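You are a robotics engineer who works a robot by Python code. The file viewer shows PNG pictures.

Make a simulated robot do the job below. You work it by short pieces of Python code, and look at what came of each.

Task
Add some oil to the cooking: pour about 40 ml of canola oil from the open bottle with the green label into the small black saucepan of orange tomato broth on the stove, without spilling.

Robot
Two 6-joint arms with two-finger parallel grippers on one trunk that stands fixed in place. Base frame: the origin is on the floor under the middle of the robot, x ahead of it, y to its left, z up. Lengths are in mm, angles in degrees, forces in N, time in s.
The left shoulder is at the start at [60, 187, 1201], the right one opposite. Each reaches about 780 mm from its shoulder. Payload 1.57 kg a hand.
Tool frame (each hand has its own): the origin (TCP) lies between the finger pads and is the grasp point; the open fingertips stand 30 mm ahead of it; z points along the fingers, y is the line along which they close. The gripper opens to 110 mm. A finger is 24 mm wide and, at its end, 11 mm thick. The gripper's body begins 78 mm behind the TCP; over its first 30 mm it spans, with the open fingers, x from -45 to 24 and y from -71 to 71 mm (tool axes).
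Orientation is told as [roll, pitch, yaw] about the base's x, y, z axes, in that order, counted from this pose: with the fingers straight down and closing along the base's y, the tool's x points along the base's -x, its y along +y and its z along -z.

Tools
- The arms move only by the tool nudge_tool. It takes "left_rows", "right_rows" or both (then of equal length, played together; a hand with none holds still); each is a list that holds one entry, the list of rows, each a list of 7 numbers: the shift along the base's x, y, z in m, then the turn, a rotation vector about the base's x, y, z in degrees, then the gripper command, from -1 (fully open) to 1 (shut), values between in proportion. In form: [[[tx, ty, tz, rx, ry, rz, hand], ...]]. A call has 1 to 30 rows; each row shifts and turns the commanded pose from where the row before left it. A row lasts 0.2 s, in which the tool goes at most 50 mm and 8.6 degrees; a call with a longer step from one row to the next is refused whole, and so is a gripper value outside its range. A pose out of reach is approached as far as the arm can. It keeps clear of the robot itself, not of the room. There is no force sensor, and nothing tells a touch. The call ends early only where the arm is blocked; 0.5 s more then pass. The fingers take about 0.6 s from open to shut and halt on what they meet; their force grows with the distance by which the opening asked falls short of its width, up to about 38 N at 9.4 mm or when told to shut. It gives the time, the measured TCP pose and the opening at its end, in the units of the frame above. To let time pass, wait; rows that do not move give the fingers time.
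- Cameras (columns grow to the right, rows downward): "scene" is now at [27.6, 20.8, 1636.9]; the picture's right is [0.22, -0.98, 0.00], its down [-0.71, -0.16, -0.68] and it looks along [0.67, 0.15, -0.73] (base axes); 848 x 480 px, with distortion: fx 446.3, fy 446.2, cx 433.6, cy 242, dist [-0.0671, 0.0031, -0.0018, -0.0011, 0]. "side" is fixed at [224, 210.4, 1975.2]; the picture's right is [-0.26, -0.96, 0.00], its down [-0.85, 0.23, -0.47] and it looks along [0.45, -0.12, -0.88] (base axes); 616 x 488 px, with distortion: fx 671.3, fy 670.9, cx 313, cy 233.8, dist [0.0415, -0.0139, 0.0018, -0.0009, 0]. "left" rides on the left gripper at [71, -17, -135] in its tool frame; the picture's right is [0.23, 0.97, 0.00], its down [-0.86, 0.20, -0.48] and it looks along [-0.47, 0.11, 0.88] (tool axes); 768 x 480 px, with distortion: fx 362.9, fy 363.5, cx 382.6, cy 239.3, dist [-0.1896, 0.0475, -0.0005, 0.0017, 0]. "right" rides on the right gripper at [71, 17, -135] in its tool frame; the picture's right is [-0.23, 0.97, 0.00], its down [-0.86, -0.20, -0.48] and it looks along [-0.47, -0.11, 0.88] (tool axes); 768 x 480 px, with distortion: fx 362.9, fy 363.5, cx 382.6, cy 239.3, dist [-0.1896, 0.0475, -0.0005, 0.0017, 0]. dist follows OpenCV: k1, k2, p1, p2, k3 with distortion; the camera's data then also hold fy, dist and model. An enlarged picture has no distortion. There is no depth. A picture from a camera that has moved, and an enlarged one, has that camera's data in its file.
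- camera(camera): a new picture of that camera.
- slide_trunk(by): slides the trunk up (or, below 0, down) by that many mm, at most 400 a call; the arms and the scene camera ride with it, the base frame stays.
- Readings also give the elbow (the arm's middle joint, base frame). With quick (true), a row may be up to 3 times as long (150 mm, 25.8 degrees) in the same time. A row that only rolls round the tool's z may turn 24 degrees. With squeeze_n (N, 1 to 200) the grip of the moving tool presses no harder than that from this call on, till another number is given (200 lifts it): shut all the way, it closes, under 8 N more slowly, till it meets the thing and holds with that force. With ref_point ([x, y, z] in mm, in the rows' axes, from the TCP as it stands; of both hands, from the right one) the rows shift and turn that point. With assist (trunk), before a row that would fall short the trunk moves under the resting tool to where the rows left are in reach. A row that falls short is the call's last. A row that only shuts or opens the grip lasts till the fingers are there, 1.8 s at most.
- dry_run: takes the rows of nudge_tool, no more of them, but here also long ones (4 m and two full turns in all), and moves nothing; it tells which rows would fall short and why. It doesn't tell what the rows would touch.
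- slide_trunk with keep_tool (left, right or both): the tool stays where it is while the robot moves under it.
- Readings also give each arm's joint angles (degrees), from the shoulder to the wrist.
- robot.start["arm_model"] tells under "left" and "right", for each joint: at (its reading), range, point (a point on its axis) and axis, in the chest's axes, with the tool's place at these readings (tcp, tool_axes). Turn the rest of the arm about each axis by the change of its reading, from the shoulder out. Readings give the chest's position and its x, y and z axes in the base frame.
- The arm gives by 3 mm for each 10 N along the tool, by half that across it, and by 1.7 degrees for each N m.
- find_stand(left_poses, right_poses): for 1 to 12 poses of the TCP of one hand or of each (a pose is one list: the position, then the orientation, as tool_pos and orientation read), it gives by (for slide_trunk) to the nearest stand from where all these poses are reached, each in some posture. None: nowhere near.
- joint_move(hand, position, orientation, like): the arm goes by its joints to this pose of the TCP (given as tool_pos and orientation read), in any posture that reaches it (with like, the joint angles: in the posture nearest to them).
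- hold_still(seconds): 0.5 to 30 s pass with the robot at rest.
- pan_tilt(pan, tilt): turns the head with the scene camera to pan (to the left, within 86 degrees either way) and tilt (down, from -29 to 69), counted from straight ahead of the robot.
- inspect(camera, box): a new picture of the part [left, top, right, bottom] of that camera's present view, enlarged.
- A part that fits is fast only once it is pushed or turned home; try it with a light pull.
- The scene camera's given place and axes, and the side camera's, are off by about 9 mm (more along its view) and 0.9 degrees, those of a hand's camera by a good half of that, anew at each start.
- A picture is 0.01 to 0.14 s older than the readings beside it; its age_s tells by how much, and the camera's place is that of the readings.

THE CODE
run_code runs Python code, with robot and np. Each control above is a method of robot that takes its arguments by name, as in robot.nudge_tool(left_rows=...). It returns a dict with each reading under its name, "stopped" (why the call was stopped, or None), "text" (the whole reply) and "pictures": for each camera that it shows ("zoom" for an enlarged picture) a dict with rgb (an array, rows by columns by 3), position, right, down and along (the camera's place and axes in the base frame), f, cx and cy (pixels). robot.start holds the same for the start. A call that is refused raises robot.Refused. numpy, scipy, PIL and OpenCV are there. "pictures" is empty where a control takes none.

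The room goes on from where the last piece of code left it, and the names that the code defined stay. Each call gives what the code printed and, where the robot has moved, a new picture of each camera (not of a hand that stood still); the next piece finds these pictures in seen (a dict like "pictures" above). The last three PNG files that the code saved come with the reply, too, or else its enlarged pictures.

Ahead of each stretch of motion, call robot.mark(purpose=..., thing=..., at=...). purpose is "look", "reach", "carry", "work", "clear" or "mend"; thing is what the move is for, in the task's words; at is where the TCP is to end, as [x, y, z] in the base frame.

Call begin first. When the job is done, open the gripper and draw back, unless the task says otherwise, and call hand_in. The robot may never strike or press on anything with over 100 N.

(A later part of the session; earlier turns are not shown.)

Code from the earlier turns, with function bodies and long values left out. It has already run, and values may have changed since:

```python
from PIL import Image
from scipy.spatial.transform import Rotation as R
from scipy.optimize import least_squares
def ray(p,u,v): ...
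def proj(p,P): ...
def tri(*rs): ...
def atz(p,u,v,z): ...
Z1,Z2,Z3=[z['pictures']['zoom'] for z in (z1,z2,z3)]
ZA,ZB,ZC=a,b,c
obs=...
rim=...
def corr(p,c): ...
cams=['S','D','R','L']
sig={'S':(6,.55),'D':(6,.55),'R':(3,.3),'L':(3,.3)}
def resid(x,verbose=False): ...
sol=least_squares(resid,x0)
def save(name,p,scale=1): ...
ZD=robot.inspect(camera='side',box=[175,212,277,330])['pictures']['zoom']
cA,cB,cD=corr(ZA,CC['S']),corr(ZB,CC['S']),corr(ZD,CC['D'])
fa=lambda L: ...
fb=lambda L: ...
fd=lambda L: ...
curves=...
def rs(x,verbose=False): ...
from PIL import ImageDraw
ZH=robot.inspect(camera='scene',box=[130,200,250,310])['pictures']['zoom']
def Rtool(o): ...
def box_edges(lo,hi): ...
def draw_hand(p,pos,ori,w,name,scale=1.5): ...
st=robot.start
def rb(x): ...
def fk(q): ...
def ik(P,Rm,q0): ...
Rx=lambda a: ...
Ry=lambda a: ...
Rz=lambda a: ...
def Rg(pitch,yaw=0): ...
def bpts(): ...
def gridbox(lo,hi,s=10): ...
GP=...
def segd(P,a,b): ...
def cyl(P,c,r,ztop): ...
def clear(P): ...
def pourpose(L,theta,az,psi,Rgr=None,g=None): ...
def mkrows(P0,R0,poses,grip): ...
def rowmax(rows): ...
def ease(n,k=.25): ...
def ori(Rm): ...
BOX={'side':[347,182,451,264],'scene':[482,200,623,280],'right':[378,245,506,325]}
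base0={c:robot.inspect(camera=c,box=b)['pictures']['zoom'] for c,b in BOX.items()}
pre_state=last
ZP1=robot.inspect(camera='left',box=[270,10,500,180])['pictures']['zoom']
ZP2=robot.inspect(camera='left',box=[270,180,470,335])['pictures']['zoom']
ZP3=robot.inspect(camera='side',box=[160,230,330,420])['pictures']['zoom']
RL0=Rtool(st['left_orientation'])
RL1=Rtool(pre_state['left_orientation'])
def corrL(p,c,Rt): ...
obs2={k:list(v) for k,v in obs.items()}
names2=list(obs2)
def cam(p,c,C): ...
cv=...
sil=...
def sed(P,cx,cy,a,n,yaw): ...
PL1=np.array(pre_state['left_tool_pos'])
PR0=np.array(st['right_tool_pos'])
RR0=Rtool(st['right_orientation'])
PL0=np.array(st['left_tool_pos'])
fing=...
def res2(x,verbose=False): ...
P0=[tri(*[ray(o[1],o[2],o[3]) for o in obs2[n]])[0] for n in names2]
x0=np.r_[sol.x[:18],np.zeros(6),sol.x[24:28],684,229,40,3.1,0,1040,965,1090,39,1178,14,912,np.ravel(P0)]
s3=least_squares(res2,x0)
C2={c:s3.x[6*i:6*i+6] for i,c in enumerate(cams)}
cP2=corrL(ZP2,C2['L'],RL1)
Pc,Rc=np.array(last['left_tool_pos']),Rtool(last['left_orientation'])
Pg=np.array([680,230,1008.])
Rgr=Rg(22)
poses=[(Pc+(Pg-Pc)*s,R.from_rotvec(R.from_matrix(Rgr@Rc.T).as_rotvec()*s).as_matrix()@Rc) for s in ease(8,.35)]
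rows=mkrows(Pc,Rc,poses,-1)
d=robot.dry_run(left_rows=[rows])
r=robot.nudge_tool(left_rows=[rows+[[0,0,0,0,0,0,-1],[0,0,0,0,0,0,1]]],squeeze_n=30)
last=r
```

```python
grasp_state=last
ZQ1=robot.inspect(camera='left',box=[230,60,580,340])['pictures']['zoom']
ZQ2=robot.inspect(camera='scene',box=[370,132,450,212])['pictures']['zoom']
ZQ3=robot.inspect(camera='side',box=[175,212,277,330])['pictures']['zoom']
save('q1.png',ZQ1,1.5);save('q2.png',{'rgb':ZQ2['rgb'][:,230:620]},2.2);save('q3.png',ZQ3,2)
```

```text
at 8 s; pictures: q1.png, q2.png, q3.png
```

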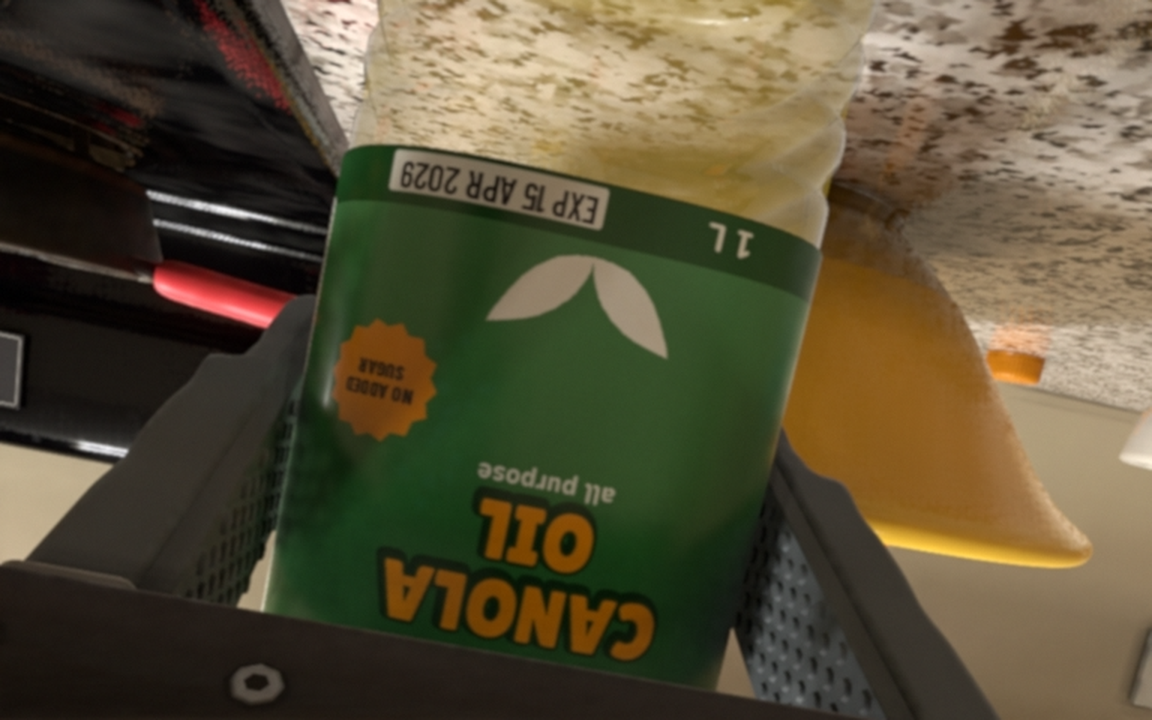

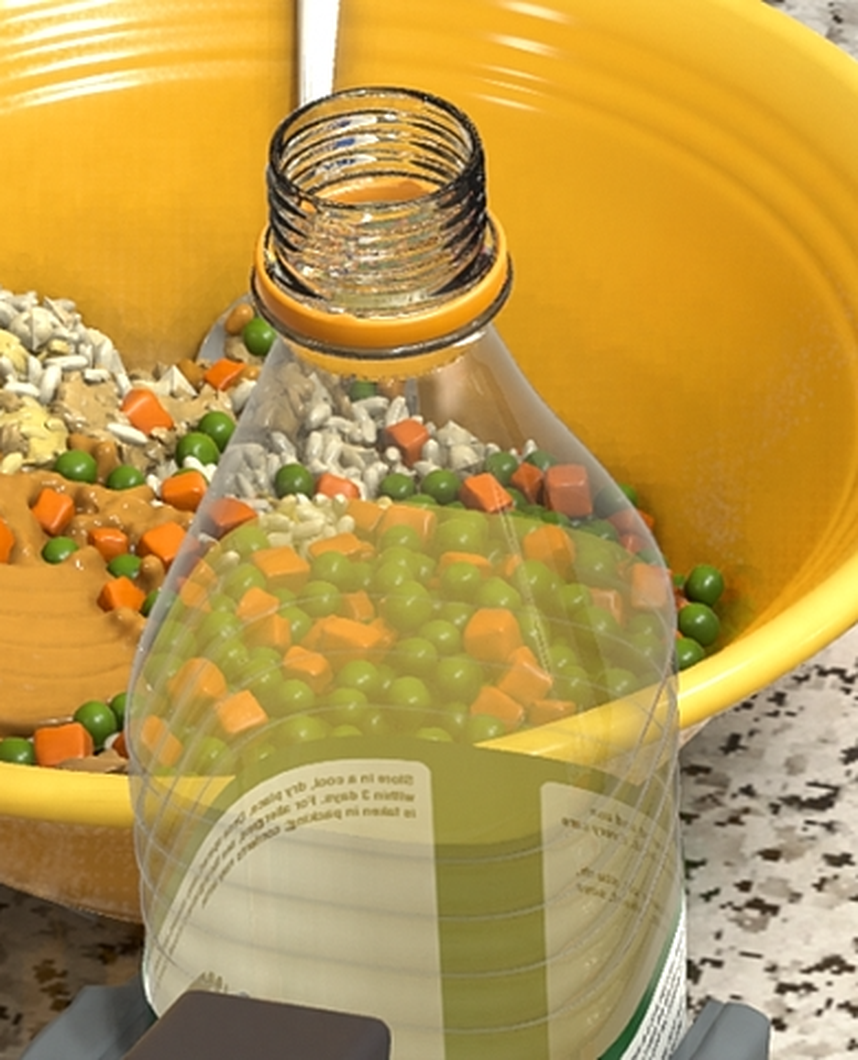

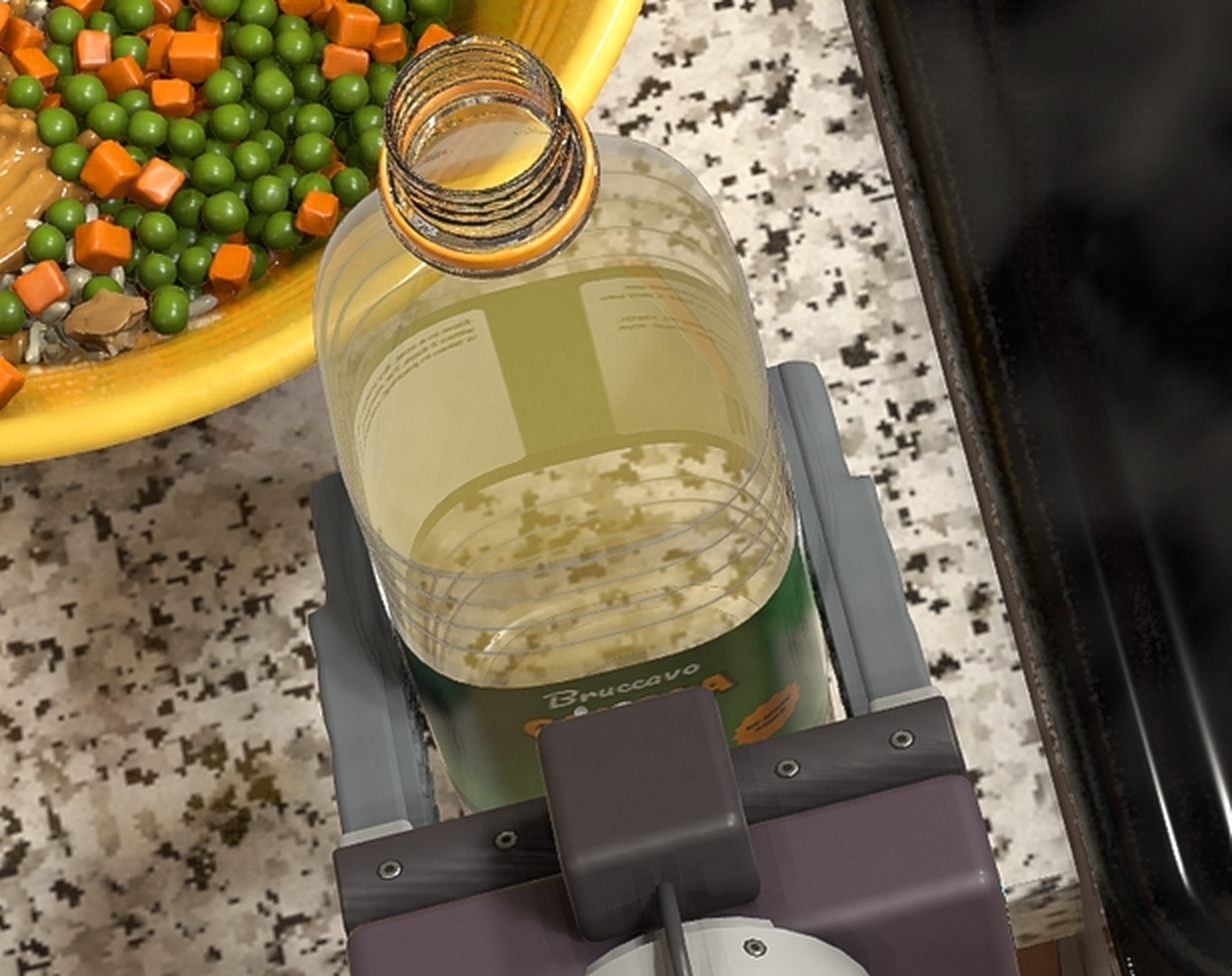

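```python
bx,by,z0=679.06,229.88,911.
cA2,cD2=corr(ZA,C2['S']),corr(ZD,C2['D'])
silp=[(cA2,(u+.5)/2.2-.5+230,(v+.5)/2.2-.5) for u,v in [(283,345),(250,410),(215,490),(180,565),(150,630),(132,690),(128,740),(508,328),(530,365),(560,405),(600,455),(640,500),(670,545),(688,590),(695,680)]]
silp+=[(cD2,u/2,v/2) for u,v in [(375,192),(340,225),(318,270),(309,320),(610,132),(660,142),(710,180),(745,240),(765,300)]]
silp+=[(cP2,u,v) for u,v in [(183,340),(188,383),(536,380),(528,410),(512,438),(190,285),(548,325)]]
kz=np.array([170,184,194,204,214,224,234,243,250.])
def rprof(z,x):
    return np.interp(z,kz,np.r_[x[:8],13.7]),np.interp(z,[x[8],245],[3.15,2])
def r3(x):
    out=[]
    for p,u,v in silp:
        o,d=ray(p,u,v);t0=(np.array([bx,by])-o[:2])@d[:2]/(d[:2]@d[:2]);P=o+(t0+np.linspace(-70,70,281))[:,None]*d
        rr,nn=rprof(P[:,2]-z0,x);out.append(sed(P,bx,by,rr,nn,0).min())
    return np.r_[out,np.diff(np.r_[x[:8],13.7],2)*.15,(x[8]-190)/15]
s4=least_squares(r3,[41,41,40,37,32,26,20,15,190]);print(s4.x.round(1),s4.fun.round(1))
for nm,(u,v) in dict(ring_front=(390,358),ringL=(258,280),ringR=(526,262)).items():
    o,d=ray(cA2,u/2.2+230,v/2.2)
    print(nm,[ (round(float(np.hypot(*(atz(cA2,u/2.2+230,v/2.2,z)[:2]-[bx,by]))),1)) for z in (1155,1158,1161,1164)])
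HB=271.
def cavity(wall=.6,ds=1.,sy=1.,x=s4.x):
    g=np.arange(-42,42,ds)+ds/2;zz=np.arange(2,HB,ds)+ds/2
    X,Y,Z=np.meshgrid(g,g,zz,indexing='ij');rr,nn=rprof(zz,x)
    rr=np.where(zz<178,np.minimum(rr,40.3),rr);rr=np.where(zz<10,rr-(10-zz)**2/14,rr)-wall;rr=np.where(zz>248,12.6,rr)
    m=(abs(X)/rr)**nn+(abs(Y/sy)/rr)**nn<1
    return np.c_[X[m],Y[m],Z[m]],ds**3/1000
CV,dv=cavity(ds=1.25)
V0=(CV[:,2]<181).sum()*dv;print('total',len(CV)*dv,'V0',V0,'ml/mm',((CV[:,2]>170)&(CV[:,2]<180)).sum()*dv/10)
def Vkeep(theta,psi,h=0,CV=CV):
    Rb=Rx(theta)@Rz(psi);lip=Rz(-psi)@np.array([0,-12.6,HB]);return ((CV-lip)@Rb[2]<h).sum()*dv
for th in np.arange(66,82,1.):print(th,[round(V0-Vkeep(th,ps),1) for ps in(0,-30)], round(Vkeep(th,-30,1)-Vkeep(th,-30),1))
```

```text
[ 40.3  39.1  35.7  30.4  25.7  21.6  16.9  14.6 193.4] [-0.1  0.3 -0.2 -1.2 -0.7 -0.6 -0.2  0.1 -0.2 -0.1  0.1 -0.2 -0.  -0.2
 -0.6 -0.8 -0.6 -0.8 -0.1 -0.3  0.2 -0.2  0.2  0.1  0.5  1.   0.8  1.7
  1.8 -0.1  0.3 -0.3 -0.3  0.1  0.1 -0.1  0.4  0.2  0.2]
ring_front [11.2, 15.4, 19.4, 23.5]
ringL [20.7, 19.2, 18.6, 18.9]
ringR [21.7, 19.9, 18.9, 18.9]
total 1176.4375 V0 995.892578125 ml/mm 5.514453125
66.0 [np.float64(-130.4), np.float64(-130.2)] 5.2
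67.0 [np.float64(-122.4), np.float64(-122.6)] 5.7
68.0 [np.float64(-113.6), np.float64(-114.1)] 6.2
69.0 [np.float64(-103.7), np.float64(-104.6)] 6.6
70.0 [np.float64(-92.8), np.float64(-93.9)] 7.2
71.0 [np.float64(-80.3), np.float64(-81.8)] 7.8
72.0 [np.float64(-66.1), np.float64(-68.2)] 8.5
73.0 [np.float64(-50.3), np.float64(-52.7)] 9.2
74.0 [np.float64(-32.4), np.float64(-35.0)] 10.0
75.0 [np.float64(-11.7), np.float64(-14.7)] 10.9
76.0 [np.float64(12.2), np.float64(8.7)] 11.9
77.0 [np.float64(39.8), np.float64(36.1)] 13.1
78.0 [np.float64(72.5), np.float64(68.2)] 14.5
79.0 [np.float64(111.0), np.float64(105.4)] 15.7
80.0 [np.float64(154.8), np.float64(146.8)] 16.8
81.0 [np.float64(201.3), np.float64(191.5)] 17.5
at 8 s; pictures: none, as the robot has not moved
```

```python
Pg_m=np.array(grasp_state['left_tool_pos']);Rg_m=Rtool(grasp_state['left_orientation'])
O0=np.array([bx,by,z0]);gvec=Pg_m-O0;print(gvec)
prof_z=np.array([0,10,184,194,204,214,224,234,243,249,252,256,271]);prof_r=np.array([36,41,40,36.5,31,26.5,22,17.5,15,19,19,15,15]);prof_n=np.interp(prof_z,[193,245],[3.15,2])
def bpts():
    out=[]
    for z in np.linspace(0,271,56):
        r=np.interp(z,prof_z,prof_r);n=np.interp(z,prof_z,prof_n)
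        for t in np.radians(np.arange(0,360,15)):
            k=r/(abs(np.cos(t))**n+abs(np.sin(t))**n)**(1/n);out.append([k*np.cos(t),k*np.sin(t),z])
    return np.array(out)
BP=bpts()
def clear(P):
    return dict(pan=int(cyl(P,(690,-63),80,1005).min()),handle=int((segd(P,(634,-10,998),(544,78,1001))-17).min()),bowl=int(cyl(P,(868,319),143,1012).min()),top=int((P[:,2]-np.where(P[:,1]<160,930,911))[P[:,0]>570].min()))
PSI=-28;LIP=np.array([690,-36,1065.])
def pp(L,th,psi=PSI):return pourpose(L,th,0,psi,Rg_m,gvec)
Pend,Rend,_,_=pp(LIP+[0,0,6],70)
print(Pend)
def carry(s):
    sm=lambda t:(lambda u:u*u*(3-2*u))(np.clip(t,0,1))
    w=np.clip((s-.10)/.9,0,1);w=w*w/(w+.15)*1.15
    th=70*w;psi=PSI*w
    Rb=Rx(th)@Rz(psi)
    P=Pg_m+(Pend-Pg_m)*np.array([w,w,0])
    P[2]=Pg_m[2]+58*np.sin(np.pi/2*np.clip(s/.38,0,1))+(Pend[2]-Pg_m[2]-58)*sm((s-.45)/.55)
    return P,Rb@Rg_m,P-Rb@gvec,Rb,th
N=26;t=(np.arange(N)+.5)/N;v=np.sin(np.pi/2*np.minimum(1,np.minimum(t/.12,(1-t)/.45)));ss=np.cumsum(v)/v.sum()
q=np.array(grasp_state['left_joint angles']);posesC=[]
for s in ss:
    P,Rm,O,Rb,th=carry(s);q,e=ik(P,Rm,q);posesC.append((P,Rm))
    print(round(th),P.round(0),(O+Rb[:,2]*271).round(0),q.round(0),clear(BP@Rb.T+O),clear(GP@Rm.T+P))
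for th in(73,76,79):
    P,Rm,O,Rb=pp(LIP,th);q,e=ik(P,Rm,q);print(th,P.round(0),q.round(0),clear(BP@Rb.T+O),clear(GP@Rm.T+P))
rowsC=mkrows(Pg_m,Rg_m,posesC,1);print(rowmax(rowsC))
print(robot.dry_run(left_rows=[rowsC])['text'])
```

```text
[-0.76 -0.18 97.6 ]
[ 689.24445495  131.62764716 1024.56549246]
0 [ 678.  230. 1011.] [ 679.  230. 1185.] [  6.  59.   0.  97.  -8. -44.   4.] {'pan': 172, 'handle': 140, 'bowl': 21, 'top': 2} {'pan': 154, 'handle': 81, 'bowl': 16, 'top': 76}
0 [ 678.  230. 1019.] [ 679.  230. 1193.] [  6.  58.   0.  97.  -8. -44.   4.] {'pan': 172, 'handle': 140, 'bowl': 21, 'top': 10} {'pan': 154, 'handle': 84, 'bowl': 19, 'top': 84}
0 [ 678.  230. 1030.] [ 679.  230. 1203.] [  6.  56.   0.  98.  -8. -43.   4.] {'pan': 172, 'handle': 140, 'bowl': 21, 'top': 21} {'pan': 154, 'handle': 88, 'bowl': 22, 'top': 94}
1 [ 678.  229. 1040.] [ 679.  226. 1214.] [  6.  54.   0.  99.  -8. -42.   3.] {'pan': 171, 'handle': 139, 'bowl': 21, 'top': 31} {'pan': 154, 'handle': 92, 'bowl': 27, 'top': 104}
3 [ 679.  225. 1049.] [ 680.  216. 1222.] [  6.  53.   0.  99.  -8. -40.   1.] {'pan': 169, 'handle': 139, 'bowl': 20, 'top': 38} {'pan': 152, 'handle': 94, 'bowl': 30, 'top': 111}
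6 [ 679.  221. 1057.] [ 680.  203. 1229.] [  5.  52.   0.  99.  -7. -39.  -3.] {'pan': 167, 'handle': 138, 'bowl': 19, 'top': 44} {'pan': 149, 'handle': 94, 'bowl': 36, 'top': 115}
10 [ 680.  216. 1062.] [ 681.  188. 1233.] [  4.  51.   0. 100.  -6. -38.  -7.] {'pan': 165, 'handle': 137, 'bowl': 19, 'top': 48} {'pan': 146, 'handle': 94, 'bowl': 43, 'top': 111}
13 [ 680.  211. 1066.] [ 681.  172. 1234.] [  3.  50.   0. 100.  -5. -37. -12.] {'pan': 161, 'handle': 136, 'bowl': 18, 'top': 51} {'pan': 142, 'handle': 92, 'bowl': 48, 'top': 98}
17 [ 681.  206. 1067.] [ 682.  155. 1232.] [  3.  50.   0.  99.  -3. -36. -16.] {'pan': 157, 'handle': 134, 'bowl': 18, 'top': 51} {'pan': 137, 'handle': 88, 'bowl': 52, 'top': 95}
21 [ 682.  200. 1067.] [ 682.  138. 1229.] [  2.  50.   0.  99.  -2. -35. -22.] {'pan': 151, 'handle': 132, 'bowl': 17, 'top': 51} {'pan': 131, 'handle': 85, 'bowl': 55, 'top': 92}
25 [ 682.  195. 1066.] [ 683.  121. 1223.] [  1.  50.   0.  99.   0. -34. -27.] {'pan': 145, 'handle': 130, 'bowl': 16, 'top': 51} {'pan': 125, 'handle': 81, 'bowl': 58, 'top': 88}
29 [ 683.  189. 1064.] [ 684.  105. 1216.] [ -0.  50.   0.  98.   2. -33. -33.] {'pan': 137, 'handle': 126, 'bowl': 16, 'top': 49} {'pan': 119, 'handle': 77, 'bowl': 59, 'top': 83}
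33 [ 683.  183. 1061.] [ 684.   88. 1206.] [ -1.  50.   0.  97.   5. -32. -39.] {'pan': 127, 'handle': 121, 'bowl': 16, 'top': 47} {'pan': 114, 'handle': 73, 'bowl': 60, 'top': 77}
37 [ 684.  177. 1057.] [ 685.   72. 1195.] [ -3.  51.   0.  96.   8. -31. -46.] {'pan': 116, 'handle': 115, 'bowl': 16, 'top': 44} {'pan': 109, 'handle': 67, 'bowl': 59, 'top': 69}
41 [ 685.  172. 1052.] [ 686.   57. 1181.] [ -4.  51.   0.  95.  12. -30. -53.] {'pan': 103, 'handle': 107, 'bowl': 16, 'top': 41} {'pan': 104, 'handle': 62, 'bowl': 59, 'top': 62}
46 [ 685.  166. 1046.] [ 686.   42. 1167.] [ -5.  52.   0.  94.  17. -29. -60.] {'pan': 90, 'handle': 98, 'bowl': 16, 'top': 39} {'pan': 100, 'handle': 56, 'bowl': 59, 'top': 54}
50 [ 686.  160. 1041.] [ 687.   28. 1153.] [ -6.  53.   0.  93.  22. -28. -68.] {'pan': 76, 'handle': 89, 'bowl': 17, 'top': 36} {'pan': 97, 'handle': 49, 'bowl': 59, 'top': 47}
53 [ 687.  155. 1036.] [ 687.   15. 1139.] [ -8.  54.   0.  92.  27. -28. -76.] {'pan': 64, 'handle': 79, 'bowl': 17, 'top': 35} {'pan': 91, 'handle': 43, 'bowl': 60, 'top': 41}
57 [ 687.  150. 1032.] [ 688.    4. 1126.] [ -9.  54.   0.  90.  33. -27. -85.] {'pan': 52, 'handle': 70, 'bowl': 18, 'top': 34} {'pan': 84, 'handle': 38, 'bowl': 61, 'top': 36}
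60 [ 688.  145. 1029.] [ 688.   -5. 1115.] [-10.  55.   0.  89.  38. -27. -93.] {'pan': 43, 'handle': 62, 'bowl': 19, 'top': 35} {'pan': 78, 'handle': 34, 'bowl': 62, 'top': 33}
63 [ 688.  141. 1027.] [ 689.  -13. 1105.] [ -11.   56.    0.   88.   44.  -27. -100.] {'pan': 34, 'handle': 56, 'bowl': 20, 'top': 36} {'pan': 74, 'handle': 31, 'bowl': 64, 'top': 30}
66 [ 689.  138. 1026.] [ 689.  -20. 1097.] [ -12.   56.    0.   86.   49.  -27. -106.] {'pan': 28, 'handle': 51, 'bowl': 21, 'top': 36} {'pan': 70, 'handle': 27, 'bowl': 66, 'top': 29}
67 [ 689.  135. 1025.] [ 690.  -25. 1091.] [ -13.   56.    0.   85.   52.  -27. -112.] {'pan': 23, 'handle': 48, 'bowl': 22, 'top': 36} {'pan': 68, 'handle': 24, 'bowl': 68, 'top': 28}
69 [ 689.  133. 1025.] [ 690.  -29. 1087.] [ -13.   57.    0.   85.   55.  -27. -115.] {'pan': 20, 'handle': 45, 'bowl': 22, 'top': 37} {'pan': 66, 'handle': 22, 'bowl': 69, 'top': 28}
70 [ 689.  132. 1025.] [ 690.  -31. 1085.] [ -13.   57.    0.   84.   57.  -27. -118.] {'pan': 18, 'handle': 44, 'bowl': 23, 'top': 37} {'pan': 65, 'handle': 21, 'bowl': 70, 'top': 28}
70 [ 689.  132. 1025.] [ 690.  -31. 1084.] [ -14.   57.    0.   84.   58.  -27. -119.] {'pan': 17, 'handle': 43, 'bowl': 23, 'top': 37} {'pan': 64, 'handle': 21, 'bowl': 71, 'top': 28}
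73 [ 689.  134. 1027.] [ -14.   57.    0.   83.   61.  -29. -123.] {'pan': 18, 'handle': 43, 'bowl': 21, 'top': 43} {'pan': 66, 'handle': 21, 'bowl': 73, 'top': 31}
76 [ 689.  136. 1036.] [ -15.   56.    0.   83.   64.  -31. -129.] {'pan': 22, 'handle': 46, 'bowl': 21, 'top': 54} {'pan': 69, 'handle': 25, 'bowl': 77, 'top': 40}
79 [ 689.  137. 1045.] [ -15.   56.    0.   83.   67.  -32. -134.] {'pan': 26, 'handle': 49, 'bowl': 24, 'top': 65} {'pan': 72, 'handle': 30, 'bowl': 84, 'top': 50}
(np.float64(10.6), np.float64(4.5))
every row is in reach
at 8 s; pictures: scene, side
```

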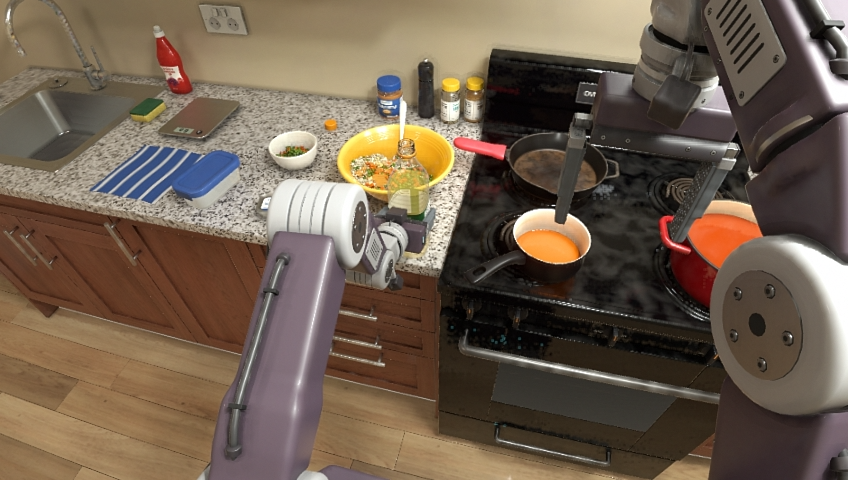

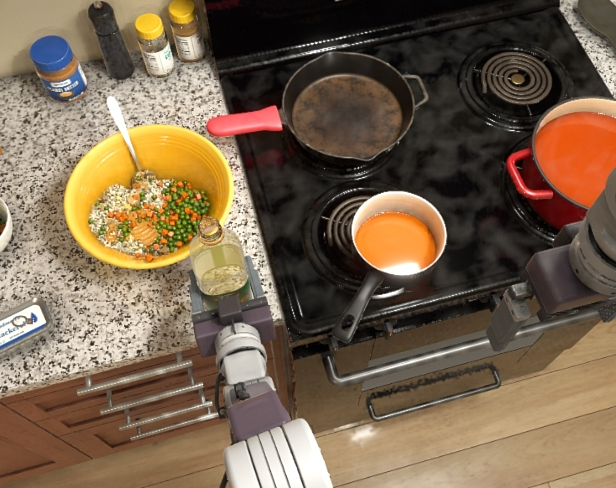

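```python
LIP=np.array([687,-36,1065.])
Pend,Rend,_,_=pp(LIP+[0,0,11],70)
posesC=[carry(s)[:2] for s in ss]
rowsC=mkrows(Pg_m,Rg_m,posesC,1)
robot.mark(purpose='carry',thing='canola oil bottle to the small black saucepan',at=[float(v) for v in Pend.round(0)])
r=robot.nudge_tool(left_rows=[rowsC]);print(r['text']);last=r
cmdP,cmdR=posesC[-1]
def bottle_pose(s):
    Rb=Rtool(s['left_orientation'])@Rg_m.T;O=np.array(s['left_tool_pos'])-Rb@gvec
    up=Rb[2];dn=-np.array([up[0],up[1],0]);dn/=np.linalg.norm(dn)
    return O,Rb,np.degrees(np.arccos(Rb[2,2])),O+Rb@(dn*13.5+[0,0,HB])
print(bottle_pose(last)[2:],cmdP)
```

```text
time_s: 13.6
left_tool_pos: [685.8, 132.7, 1028.9]
left_orientation: [57.0, -9.1, -70.4]
left_gripper_width: 76.4
left_joint angles: [-13.8, 55.0, 0.0, 86.6, 56.9, -27.8, -117.3]
left_elbow: [310.2, 131.2, 1338.8]
right_tool_pos: [397.8, -89.9, 1342.1]
right_orientation: [-0.2, 0.1, 0.0]
right_gripper_width: 110.0
right_joint angles: [-16.1, 20.1, 0.0, 46.9, -0.1, 113.0, 16.1]
right_elbow: [184.9, -149.4, 1458.1]
left joints allow a turn about the tool's z of: [50.0, -290.0]
trunk travel left (down, up): [-729.0, 261.0]
chest position: [3.8, 0.5, 1201.3]
chest axes: [[1.0, 0.0, -0.003], [0.0, 1.0, -0.0002], [0.003, 0.0002, 1.0]]
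head pan, tilt: [12.6, 46.8]
(np.float64(69.7883798786753), array([ 687.0541936 ,  -34.75253509, 1075.95187876])) [ 686.24445495  131.62764716 1029.56549246]
at 14 s; pictures: scene, left, side
```

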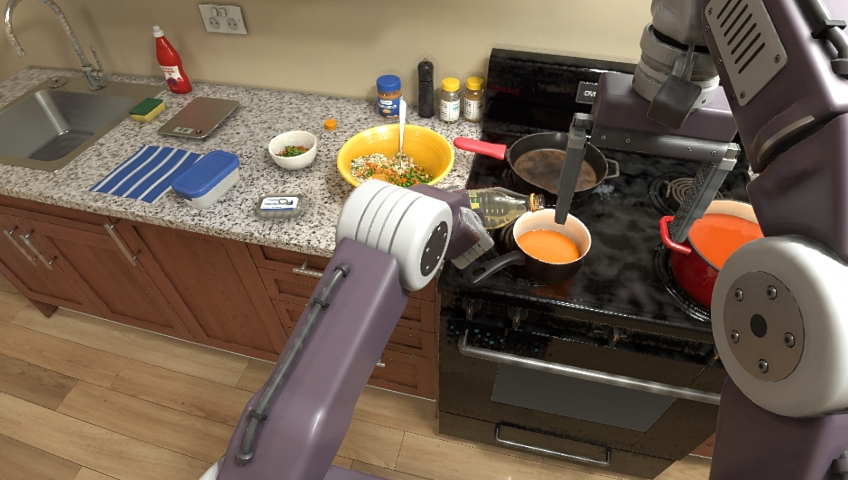

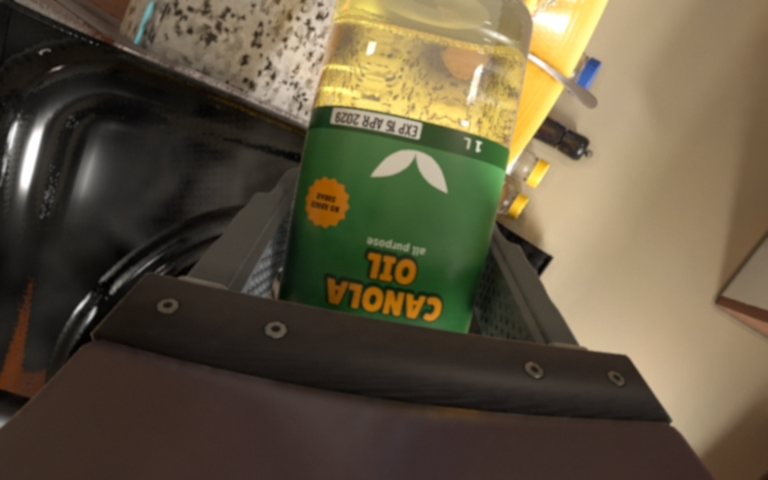

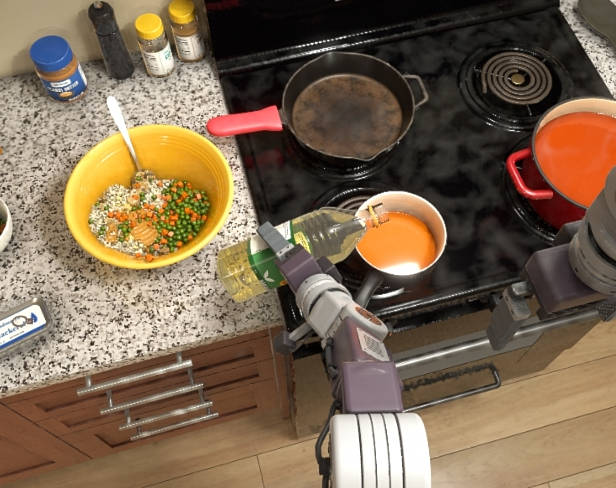

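```python
T1=robot.inspect(camera='side',box=[280,170,450,290])['pictures']['zoom']
T2=robot.inspect(camera='scene',box=[455,175,600,275])['pictures']['zoom']
T3=robot.inspect(camera='right',box=[380,230,560,350])['pictures']['zoom']
O,Rb,th,lip=bottle_pose(last)
def overlay(p,name,scale=2):
    im=Image.fromarray(p['rgb']).resize((p['rgb'].shape[1]*scale,p['rgb'].shape[0]*scale),Image.LANCZOS);d=ImageDraw.Draw(im)
    tt=np.radians(np.arange(0,360,15))
    M=O+np.c_[14.3*np.cos(tt),14.3*np.sin(tt),0*tt+HB]@Rb.T
    Rm=np.c_[688.1+77.6*np.cos(tt),-62.5+77.6*np.sin(tt),0*tt+1005.5]
    for u,v in (proj(p,np.vstack([M,Rm]))+.5)*scale:d.ellipse([u-2,v-2,u+2,v+2],fill=(0,255,0))
    im.save(name)
overlay(corr(T1,C2['D']),'t1.png');overlay(corr(T2,C2['S']),'t2.png');overlay(corr(T3,C2['R']),'t3.png')
```

```text
at 15 s; pictures: t1.png, t2.png, t3.png
```

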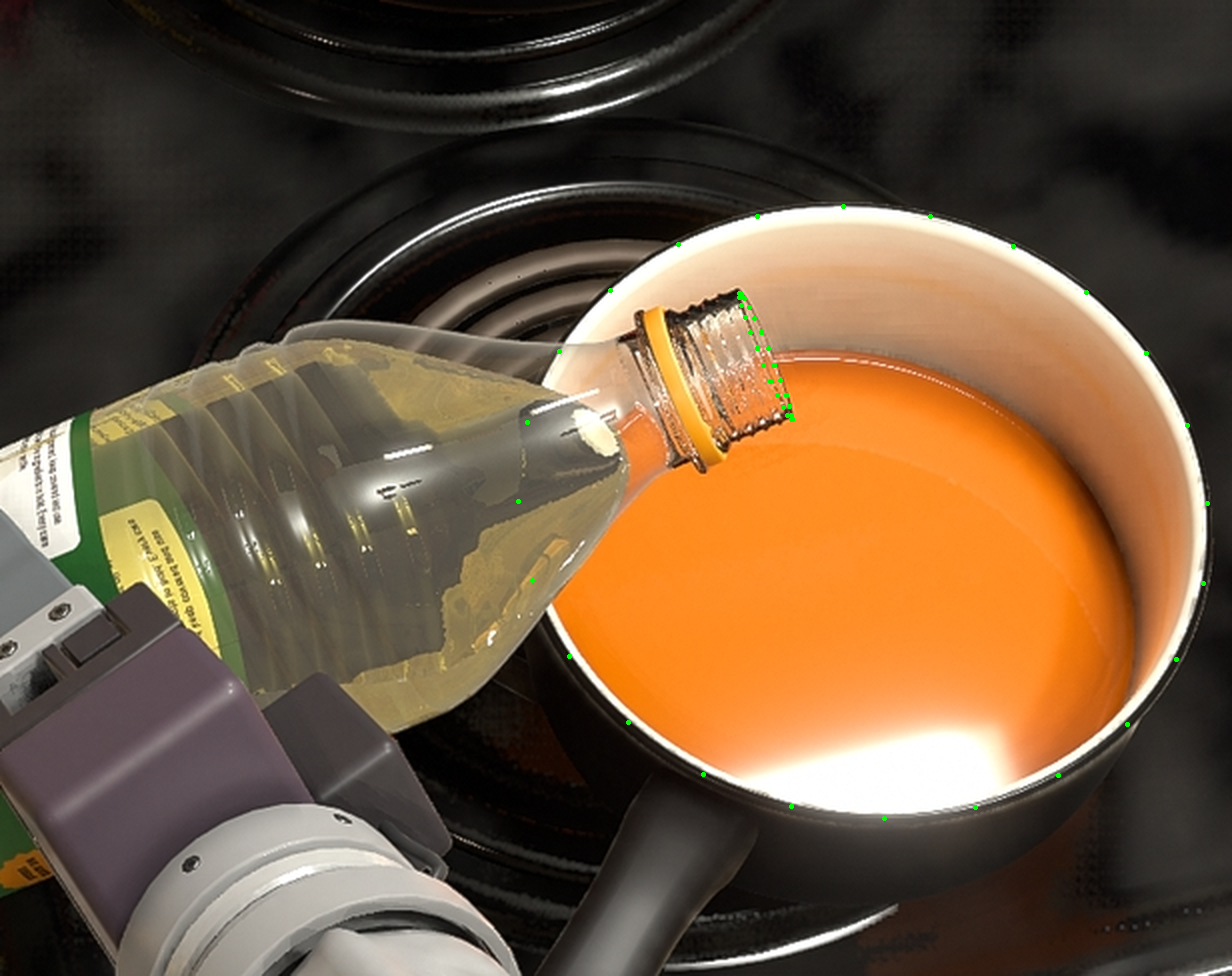

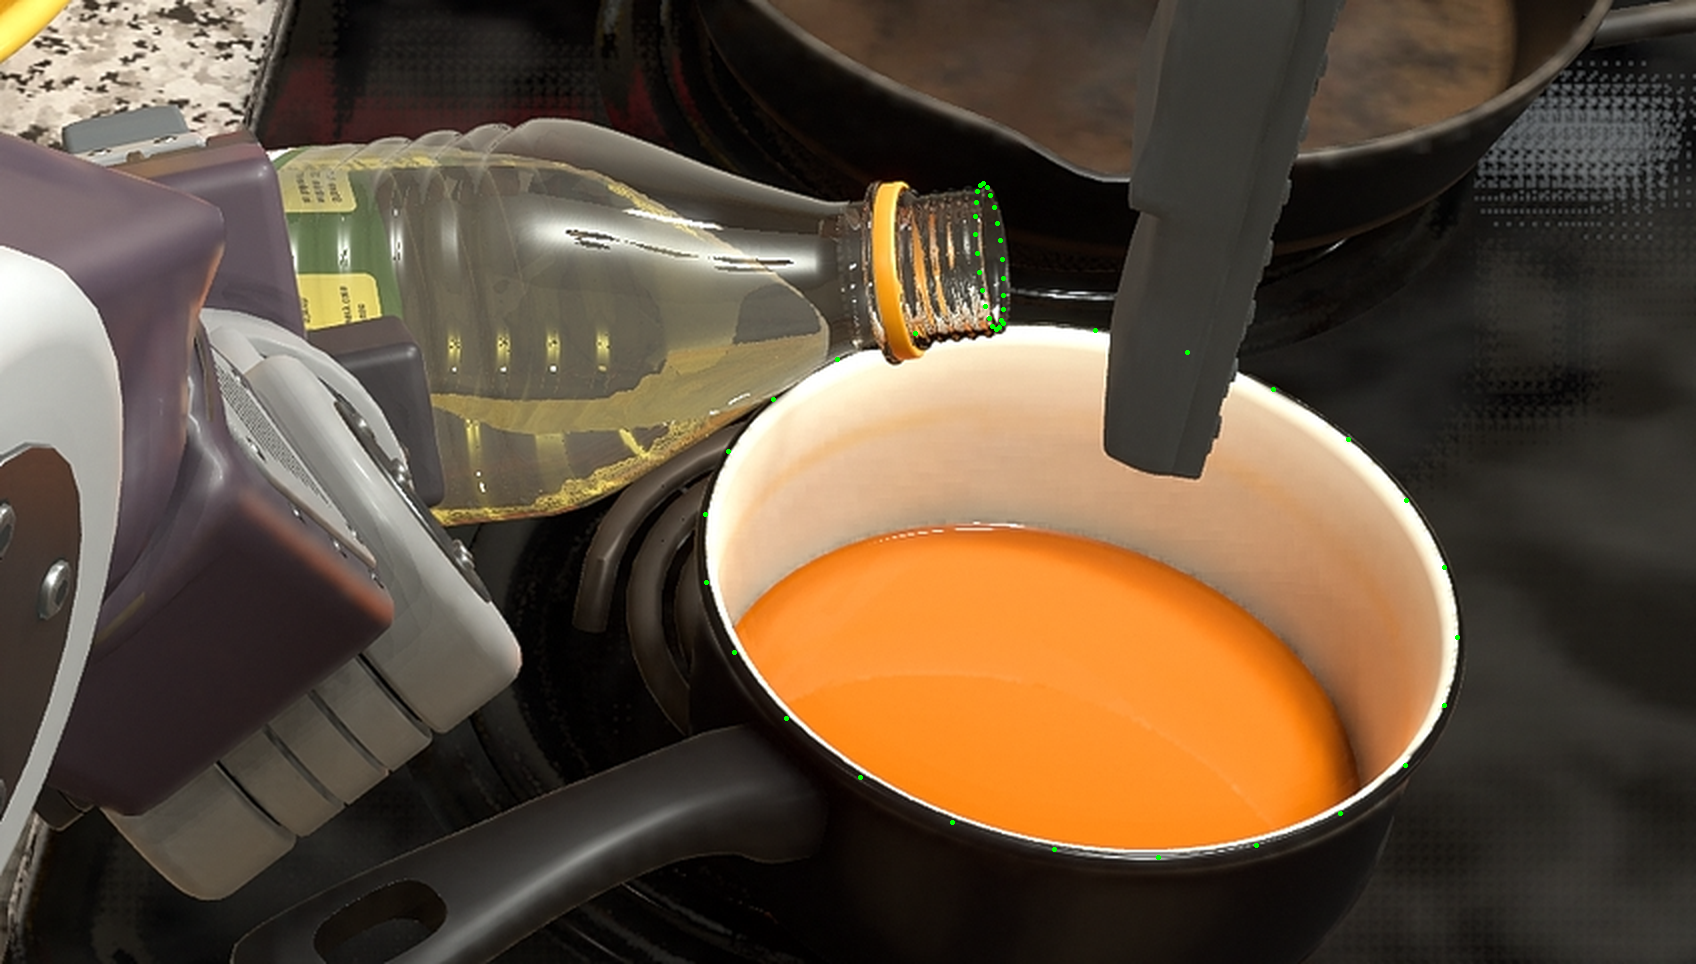

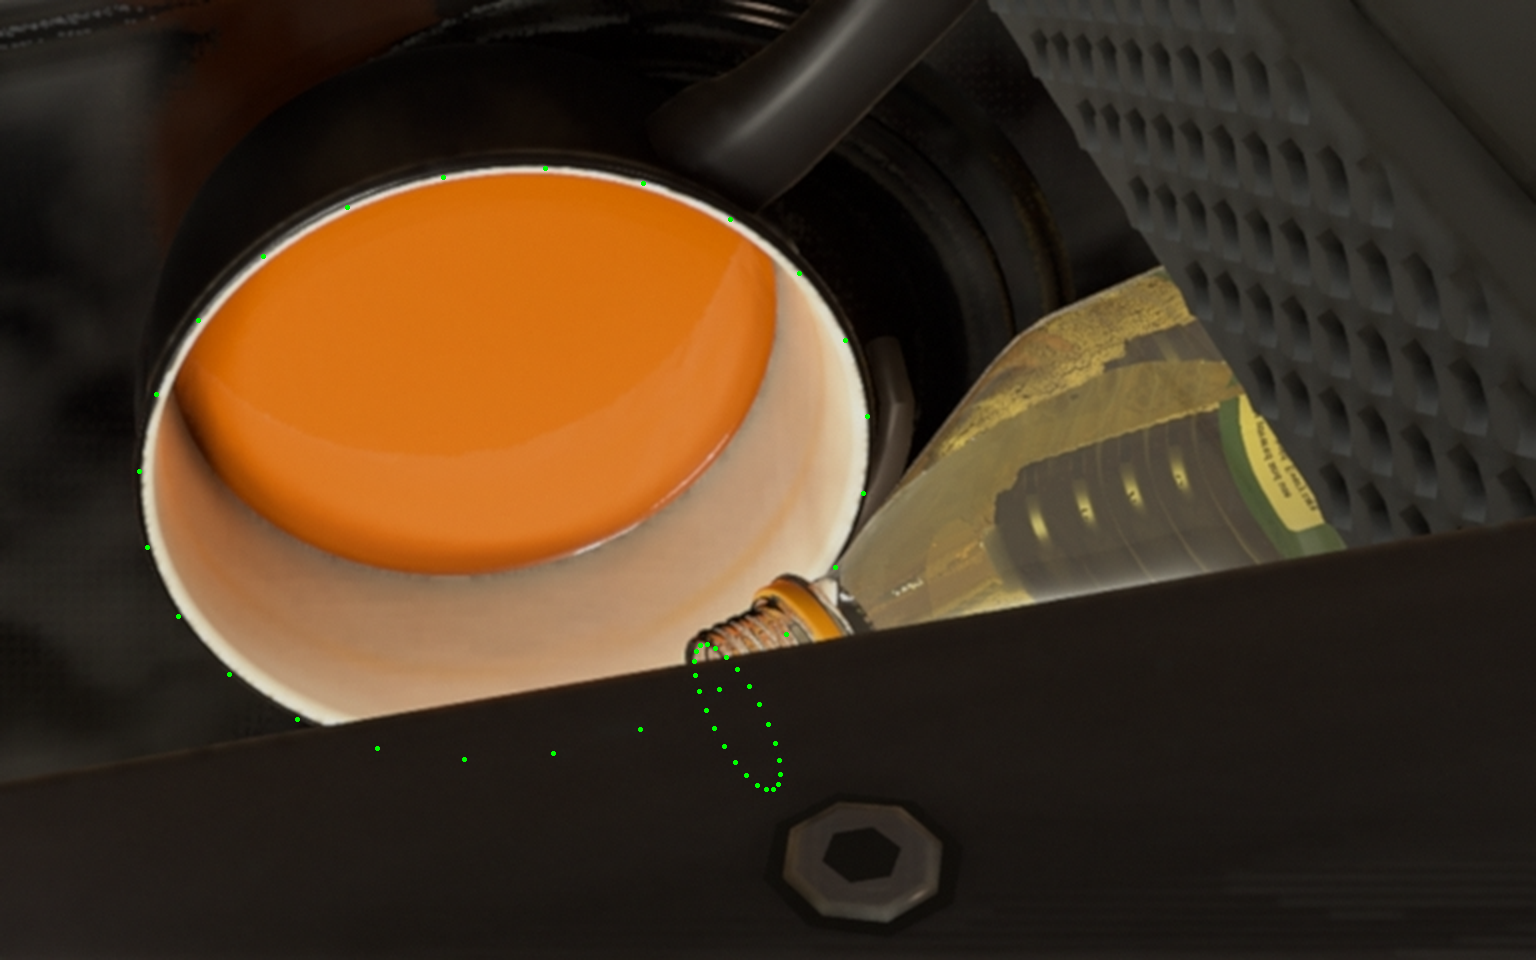

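```python
from scipy.ndimage import map_coordinates,gaussian_filter1d
import time
key={'side':'D','scene':'S','right':'R'}
PC=np.array([688.1,-62.5])
def samp(p,P):
    uv=proj(p,P.reshape(-1,3));im=p['rgb'].astype(np.float32)
    return np.stack([map_coordinates(im[...,k],[uv[:,1],uv[:,0]],order=1,mode='nearest') for k in range(3)],-1).reshape(P.shape[:-1]+(3,))
def wall(p,phis,zs,r):
    ph=np.radians(phis)[None,:];Z=zs[:,None]+0*ph
    return samp(p,np.stack([PC[0]+r*np.cos(ph)+0*Z,PC[1]+r*np.sin(ph)+0*Z,Z],-1))
def edge(prof,zs,lo,hi):
    a=prof[:lo].mean(0);b=prof[-hi:].mean(0);f=np.clip((prof-a)/(b-a),0,1)
    return zs[-1]-np.trapezoid(f,zs,axis=0)
pts={};phis=np.arange(-75,76,3.);zs=np.arange(935,985,.1)
for c in BOX:
    p=corr(base0[c],C2[key[c]]);w=wall(p,phis,zs,73);q=w[...,2]/w[...,0]
    ze=np.array([zs[np.max(np.where(gaussian_filter1d(q[:,i],2)<.36)[0],initial=0)] for i in range(len(phis))])
    print(c,ze.round(1)[::2])
    pts[c]=(p,proj(p,np.c_[PC[0]+73*np.cos(np.radians(phis)),PC[1]+73*np.sin(np.radians(phis)),ze]),ze)
print('tip',tri(ray(corr(T1,C2['D']),312,227),ray(corr(T2,C2['S']),414,165)),lip)
hs=np.arange(-20,2,1.);print('model h',np.interp(V0,[Vkeep(th,PSI,h) for h in hs],hs))
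```

```text
side [983.4 984.9 984.9 946.7 946.7 946.8 946.7 946.7 946.5 946.2 946.1 940.8
 940.  939.4 938.6 944.1 943.5 942.3 940.8 938.4 935.  935.  935.  938.6
 953.7 965.2]
scene [963.4 984.1 948.2 947.8 947.7 947.9 947.9 947.9 947.8 947.6 947.4 947.2
 946.7 946.4 946.1 946.1 946.4 946.5 946.4 946.  945.6 944.8 943.8 942.2
 935.7 945.4]
right [984.9 984.9 984.1 945.6 945.8 946.  946.1 946.1 946.2 946.3 946.2 946.1
 945.8 945.2 944.6 944.  944.2 944.8 945.3 945.  944.8 944.5 943.9 943.3
 942.3 941. ]
tip (array([ 684.8,   -1.5, 1064.3]), [1.1, 1.1]) [ 687.0541936   -34.75253509 1075.95187876]
model h -11.519926047658176
at 15 s; pictures: none, as the robot has not moved
```

```python
man={'side':[(47,335),(75,270),(130,215),(200,183),(270,172),(350,183),(420,213),(480,268),(520,340),(531,400),(526,455)],
'scene':[(206,238),(250,203),(300,184),(360,177),(430,187),(500,215),(555,260),(585,310),(590,340)],
'right':[(108,215),(140,275),(200,325),(270,352),(340,357),(420,341),(490,303),(545,242),(571,170),(572,120)]}
def azp(p,u,v,z):
    o,d=ray(p,u,v);return o+d*(z-o[2])/d[2]
for fixc in(True,False):
    def rl(x):
        c0=PC if fixc else x[2:4]
        return np.r_[[np.hypot(*(azp(corr(base0[c],C2[key[c]]),u,v,x[0])[:2]-c0))-x[1] for c in man for u,v in man[c]],1e-3*(x[2:4]-PC)]
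    s5=least_squares(rl,[946,72,*PC]);print(s5.x.round(2),s5.fun.round(1))
    if fixc: ZLV,RLV=s5.x[:2]
AREA=np.pi*RLV**2/1000;print('ml/mm',AREA)
PH={'side':np.arange(-56,-17,1.),'scene':np.arange(-54,-26,1.),'right':np.arange(-50,-12,1.)}
def gauge(p,c,full=False):
    p=corr(p,C2[key[c]]);zs=np.arange(ZLV-6,ZLV+12,.1)
    w=wall(p,PH[c],zs,RLV);q=(w[...,2]/w[...,0])
    q=gaussian_filter1d(q,2,axis=1,mode='nearest')
    a=q[:15].mean(0);b=q[-25:].mean(0);f=(q-a)/(b-a)
    ze=[]
    for i in range(f.shape[1]):
        j=np.max(np.where(f[:,i]<.6)[0],initial=0);j=min(j,len(zs)-2);ze.append(zs[j]+.1*(.6-f[j,i])/(f[j+1,i]-f[j,i]+1e-9))
    zr=np.arange(1001,1012,.1);php=PH[c] if c!='scene' else np.arange(-54,-33,1.)
    if c=='right':php=np.arange(-60,-42,1.)
    wr=wall(p,php,zr,77.6).mean(-1).mean(1);top=wr.max();k=np.argmax(wr);m=(top+wr[-10:].mean())/2
    j=k+np.argmax(wr[k:]<m);zrim=zr[j-1]+.1*(wr[j-1]-m)/(wr[j-1]-wr[j]+1e-9)
    if full:return np.array(ze),w
    return np.median(ze),zrim
G0={}
for c in BOX:
    t0=time.time();z=robot.inspect(camera=c,box=BOX[c]);t1=time.time();p=z['pictures']['zoom'];g=gauge(p,c)
    print(c,np.round(gauge(base0[c],c),2),np.round(g,2),round(t1-t0,2),round(time.time()-t1,3),z.get('time_s'),list(z));G0[c]=(p,g)
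```

```text
[949.97  70.56 688.1  -62.5 ] [-1.1 -0.7 -0.5 -0.4  0.3  0.6  1.2  0.6  0.4  0.4  0.7 -0.4 -1.4 -1.3
 -0.6 -0.2  0.9  1.1  1.   0.4  0.2 -0.5 -0.7 -0.2  0.   0.2  0.1 -0.2
 -0.3  0.3  0.   0. ]
[950.54  70.47 687.6  -63.  ] [-0.3 -0.1  0.1 -0.   0.4  0.5  0.9  0.2 -0.2 -0.3  0.   0.1 -1.  -1.1
 -0.5 -0.3  0.6  0.7  0.5 -0.2 -0.3 -0.9 -1.  -0.3  0.1  0.5  0.5  0.2
  0.2  0.8 -0.  -0. ]
ml/mm 15.642425899558903
side [ 950.85 1005.65] [ 950.89 1005.65] 0.78 0.024 None ['stopped', 'text', '5.93 times; it has an f, cx and cy of its own', 'pictures']
scene [ 950.51 1005.54] [ 950.49 1005.49] 0.77 0.015 None ['stopped', 'text', '5.90 times; it has an f, cx and cy of its own', 'pictures']
right [ 949.56 1004.79] [ 948.11 1002.91] 1.02 0.019 None ['stopped', 'text', '5.80 times; it has an f, cx and cy of its own', 'pictures']
at 15 s; pictures: 040_zoom.png, 041_zoom.png, 042_zoom.png
```

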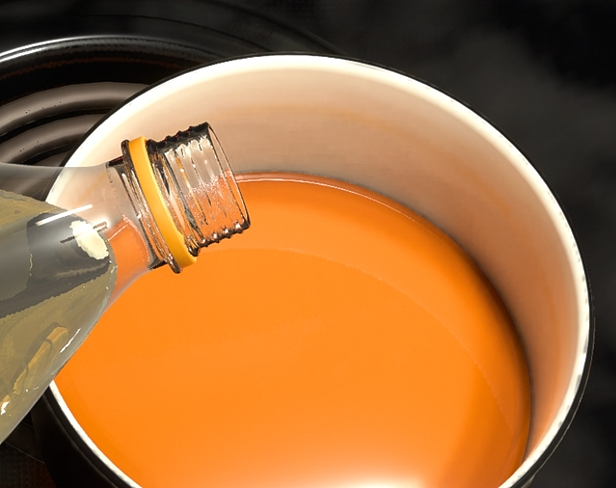

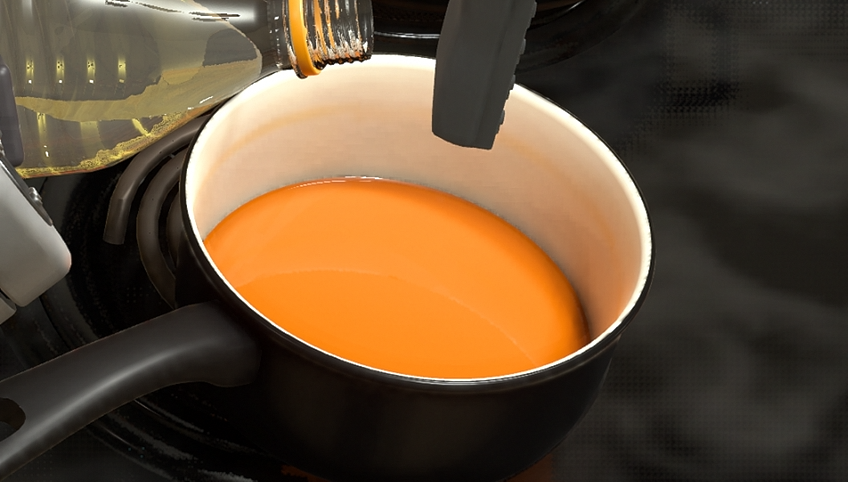

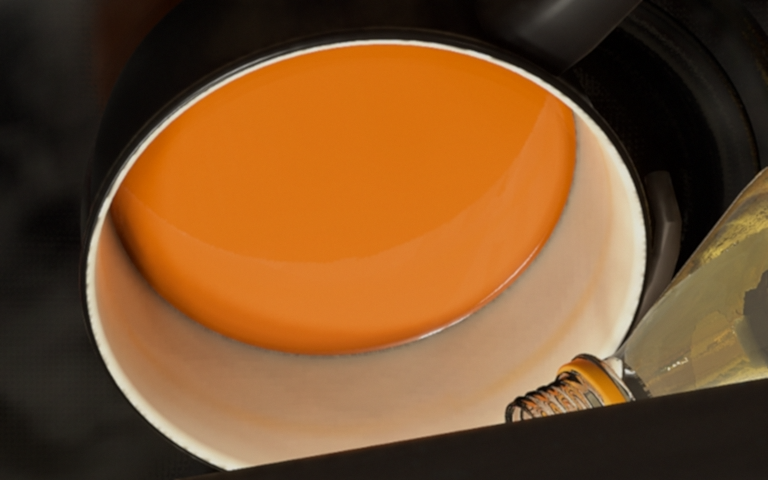

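```python
LIP0=LIP+[0,0,11];LIP1=np.array([688,-39,1061.])
for t_ in(73,76.7):
    P,Rm,O_,Rb_=pp(LIP0+(LIP1-LIP0)*(t_-70)/6.7,t_);print(clear(BP@Rb_.T+O_),clear(GP@Rm.T+P))
def go(poses,**k):
    global cmdP,cmdR,last
    rows=mkrows(cmdP,cmdR,poses,1);r=robot.nudge_tool(left_rows=[rows],**k);cmdP,cmdR=poses[-1];last=r
    if r['stopped']:print('STOPPED',r['stopped'])
    return r
log=[];frames=[]
def look(c='side'):
    p=robot.inspect(camera=c,box=BOX[c])['pictures']['zoom'];g=gauge(p,c);g0=G0[c][1]
    dz=(g[0]-g0[0])-((g[1]-g0[1]) if c!='side' else 0)
    ml=dz*AREA/{'side':1.16,'scene':1.08,'right':1.1}[c]
    frames.append((c,last['time_s'],p));log.append((last['time_s'],c,bottle_pose(last)[2],dz,ml))
    print('t',last['time_s'],c,'tilt %.2f dz %.2f ml %.1f'%log[-1][2:]);return ml
robot.mark(purpose='work',thing='pour about 40 ml of canola oil into the small black saucepan',at=[float(v) for v in pp(LIP1,77.5)[0].round(0)])
N=11;t=(np.arange(N)+.5)/N;v=np.sin(np.pi/2*np.minimum(1,np.minimum(t/.2,(1-t)/.7)));s1=np.cumsum(v)/v.sum()
go([pp(LIP0+(LIP1-LIP0)*s,70+6.7*s)[:2] for s in s1]);thc=76.7
ml=look()
for i in range(3):
    if ml>33:break
    last=robot.hold_still(seconds=0.5);ml=look()
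if ml>33:
    go([pp(LIP1+[0,0,3*k],76.7-1.5*k)[:2] for k in(1,2,3)]);thc=72.2
look('scene')
save('p0.png',frames[0][2]);save('p1.png',frames[-2][2],2);save('p2.png',frames[-1][2],2)
print(bottle_pose(last)[2:])
```

```text
{'pan': 20, 'handle': 43, 'bowl': 24, 'top': 47} {'pan': 67, 'handle': 22, 'bowl': 77, 'top': 35}
{'pan': 18, 'handle': 42, 'bowl': 24, 'top': 53} {'pan': 67, 'handle': 21, 'bowl': 79, 'top': 38}
t 17.0 side tilt 76.77 dz -0.01 ml -0.1
t 17.6 side tilt 76.77 dz -0.02 ml -0.3
t 18.1 side tilt 76.77 dz -0.02 ml -0.3
t 18.6 side tilt 76.77 dz -0.01 ml -0.2
t 18.6 scene tilt 76.77 dz 0.00 ml 0.0
(np.float64(76.77333084697204), array([ 687.98530787,  -38.63291066, 1059.13833908]))
at 19 s; pictures: scene, left, side, p0.png, p1.png, p2.png
```

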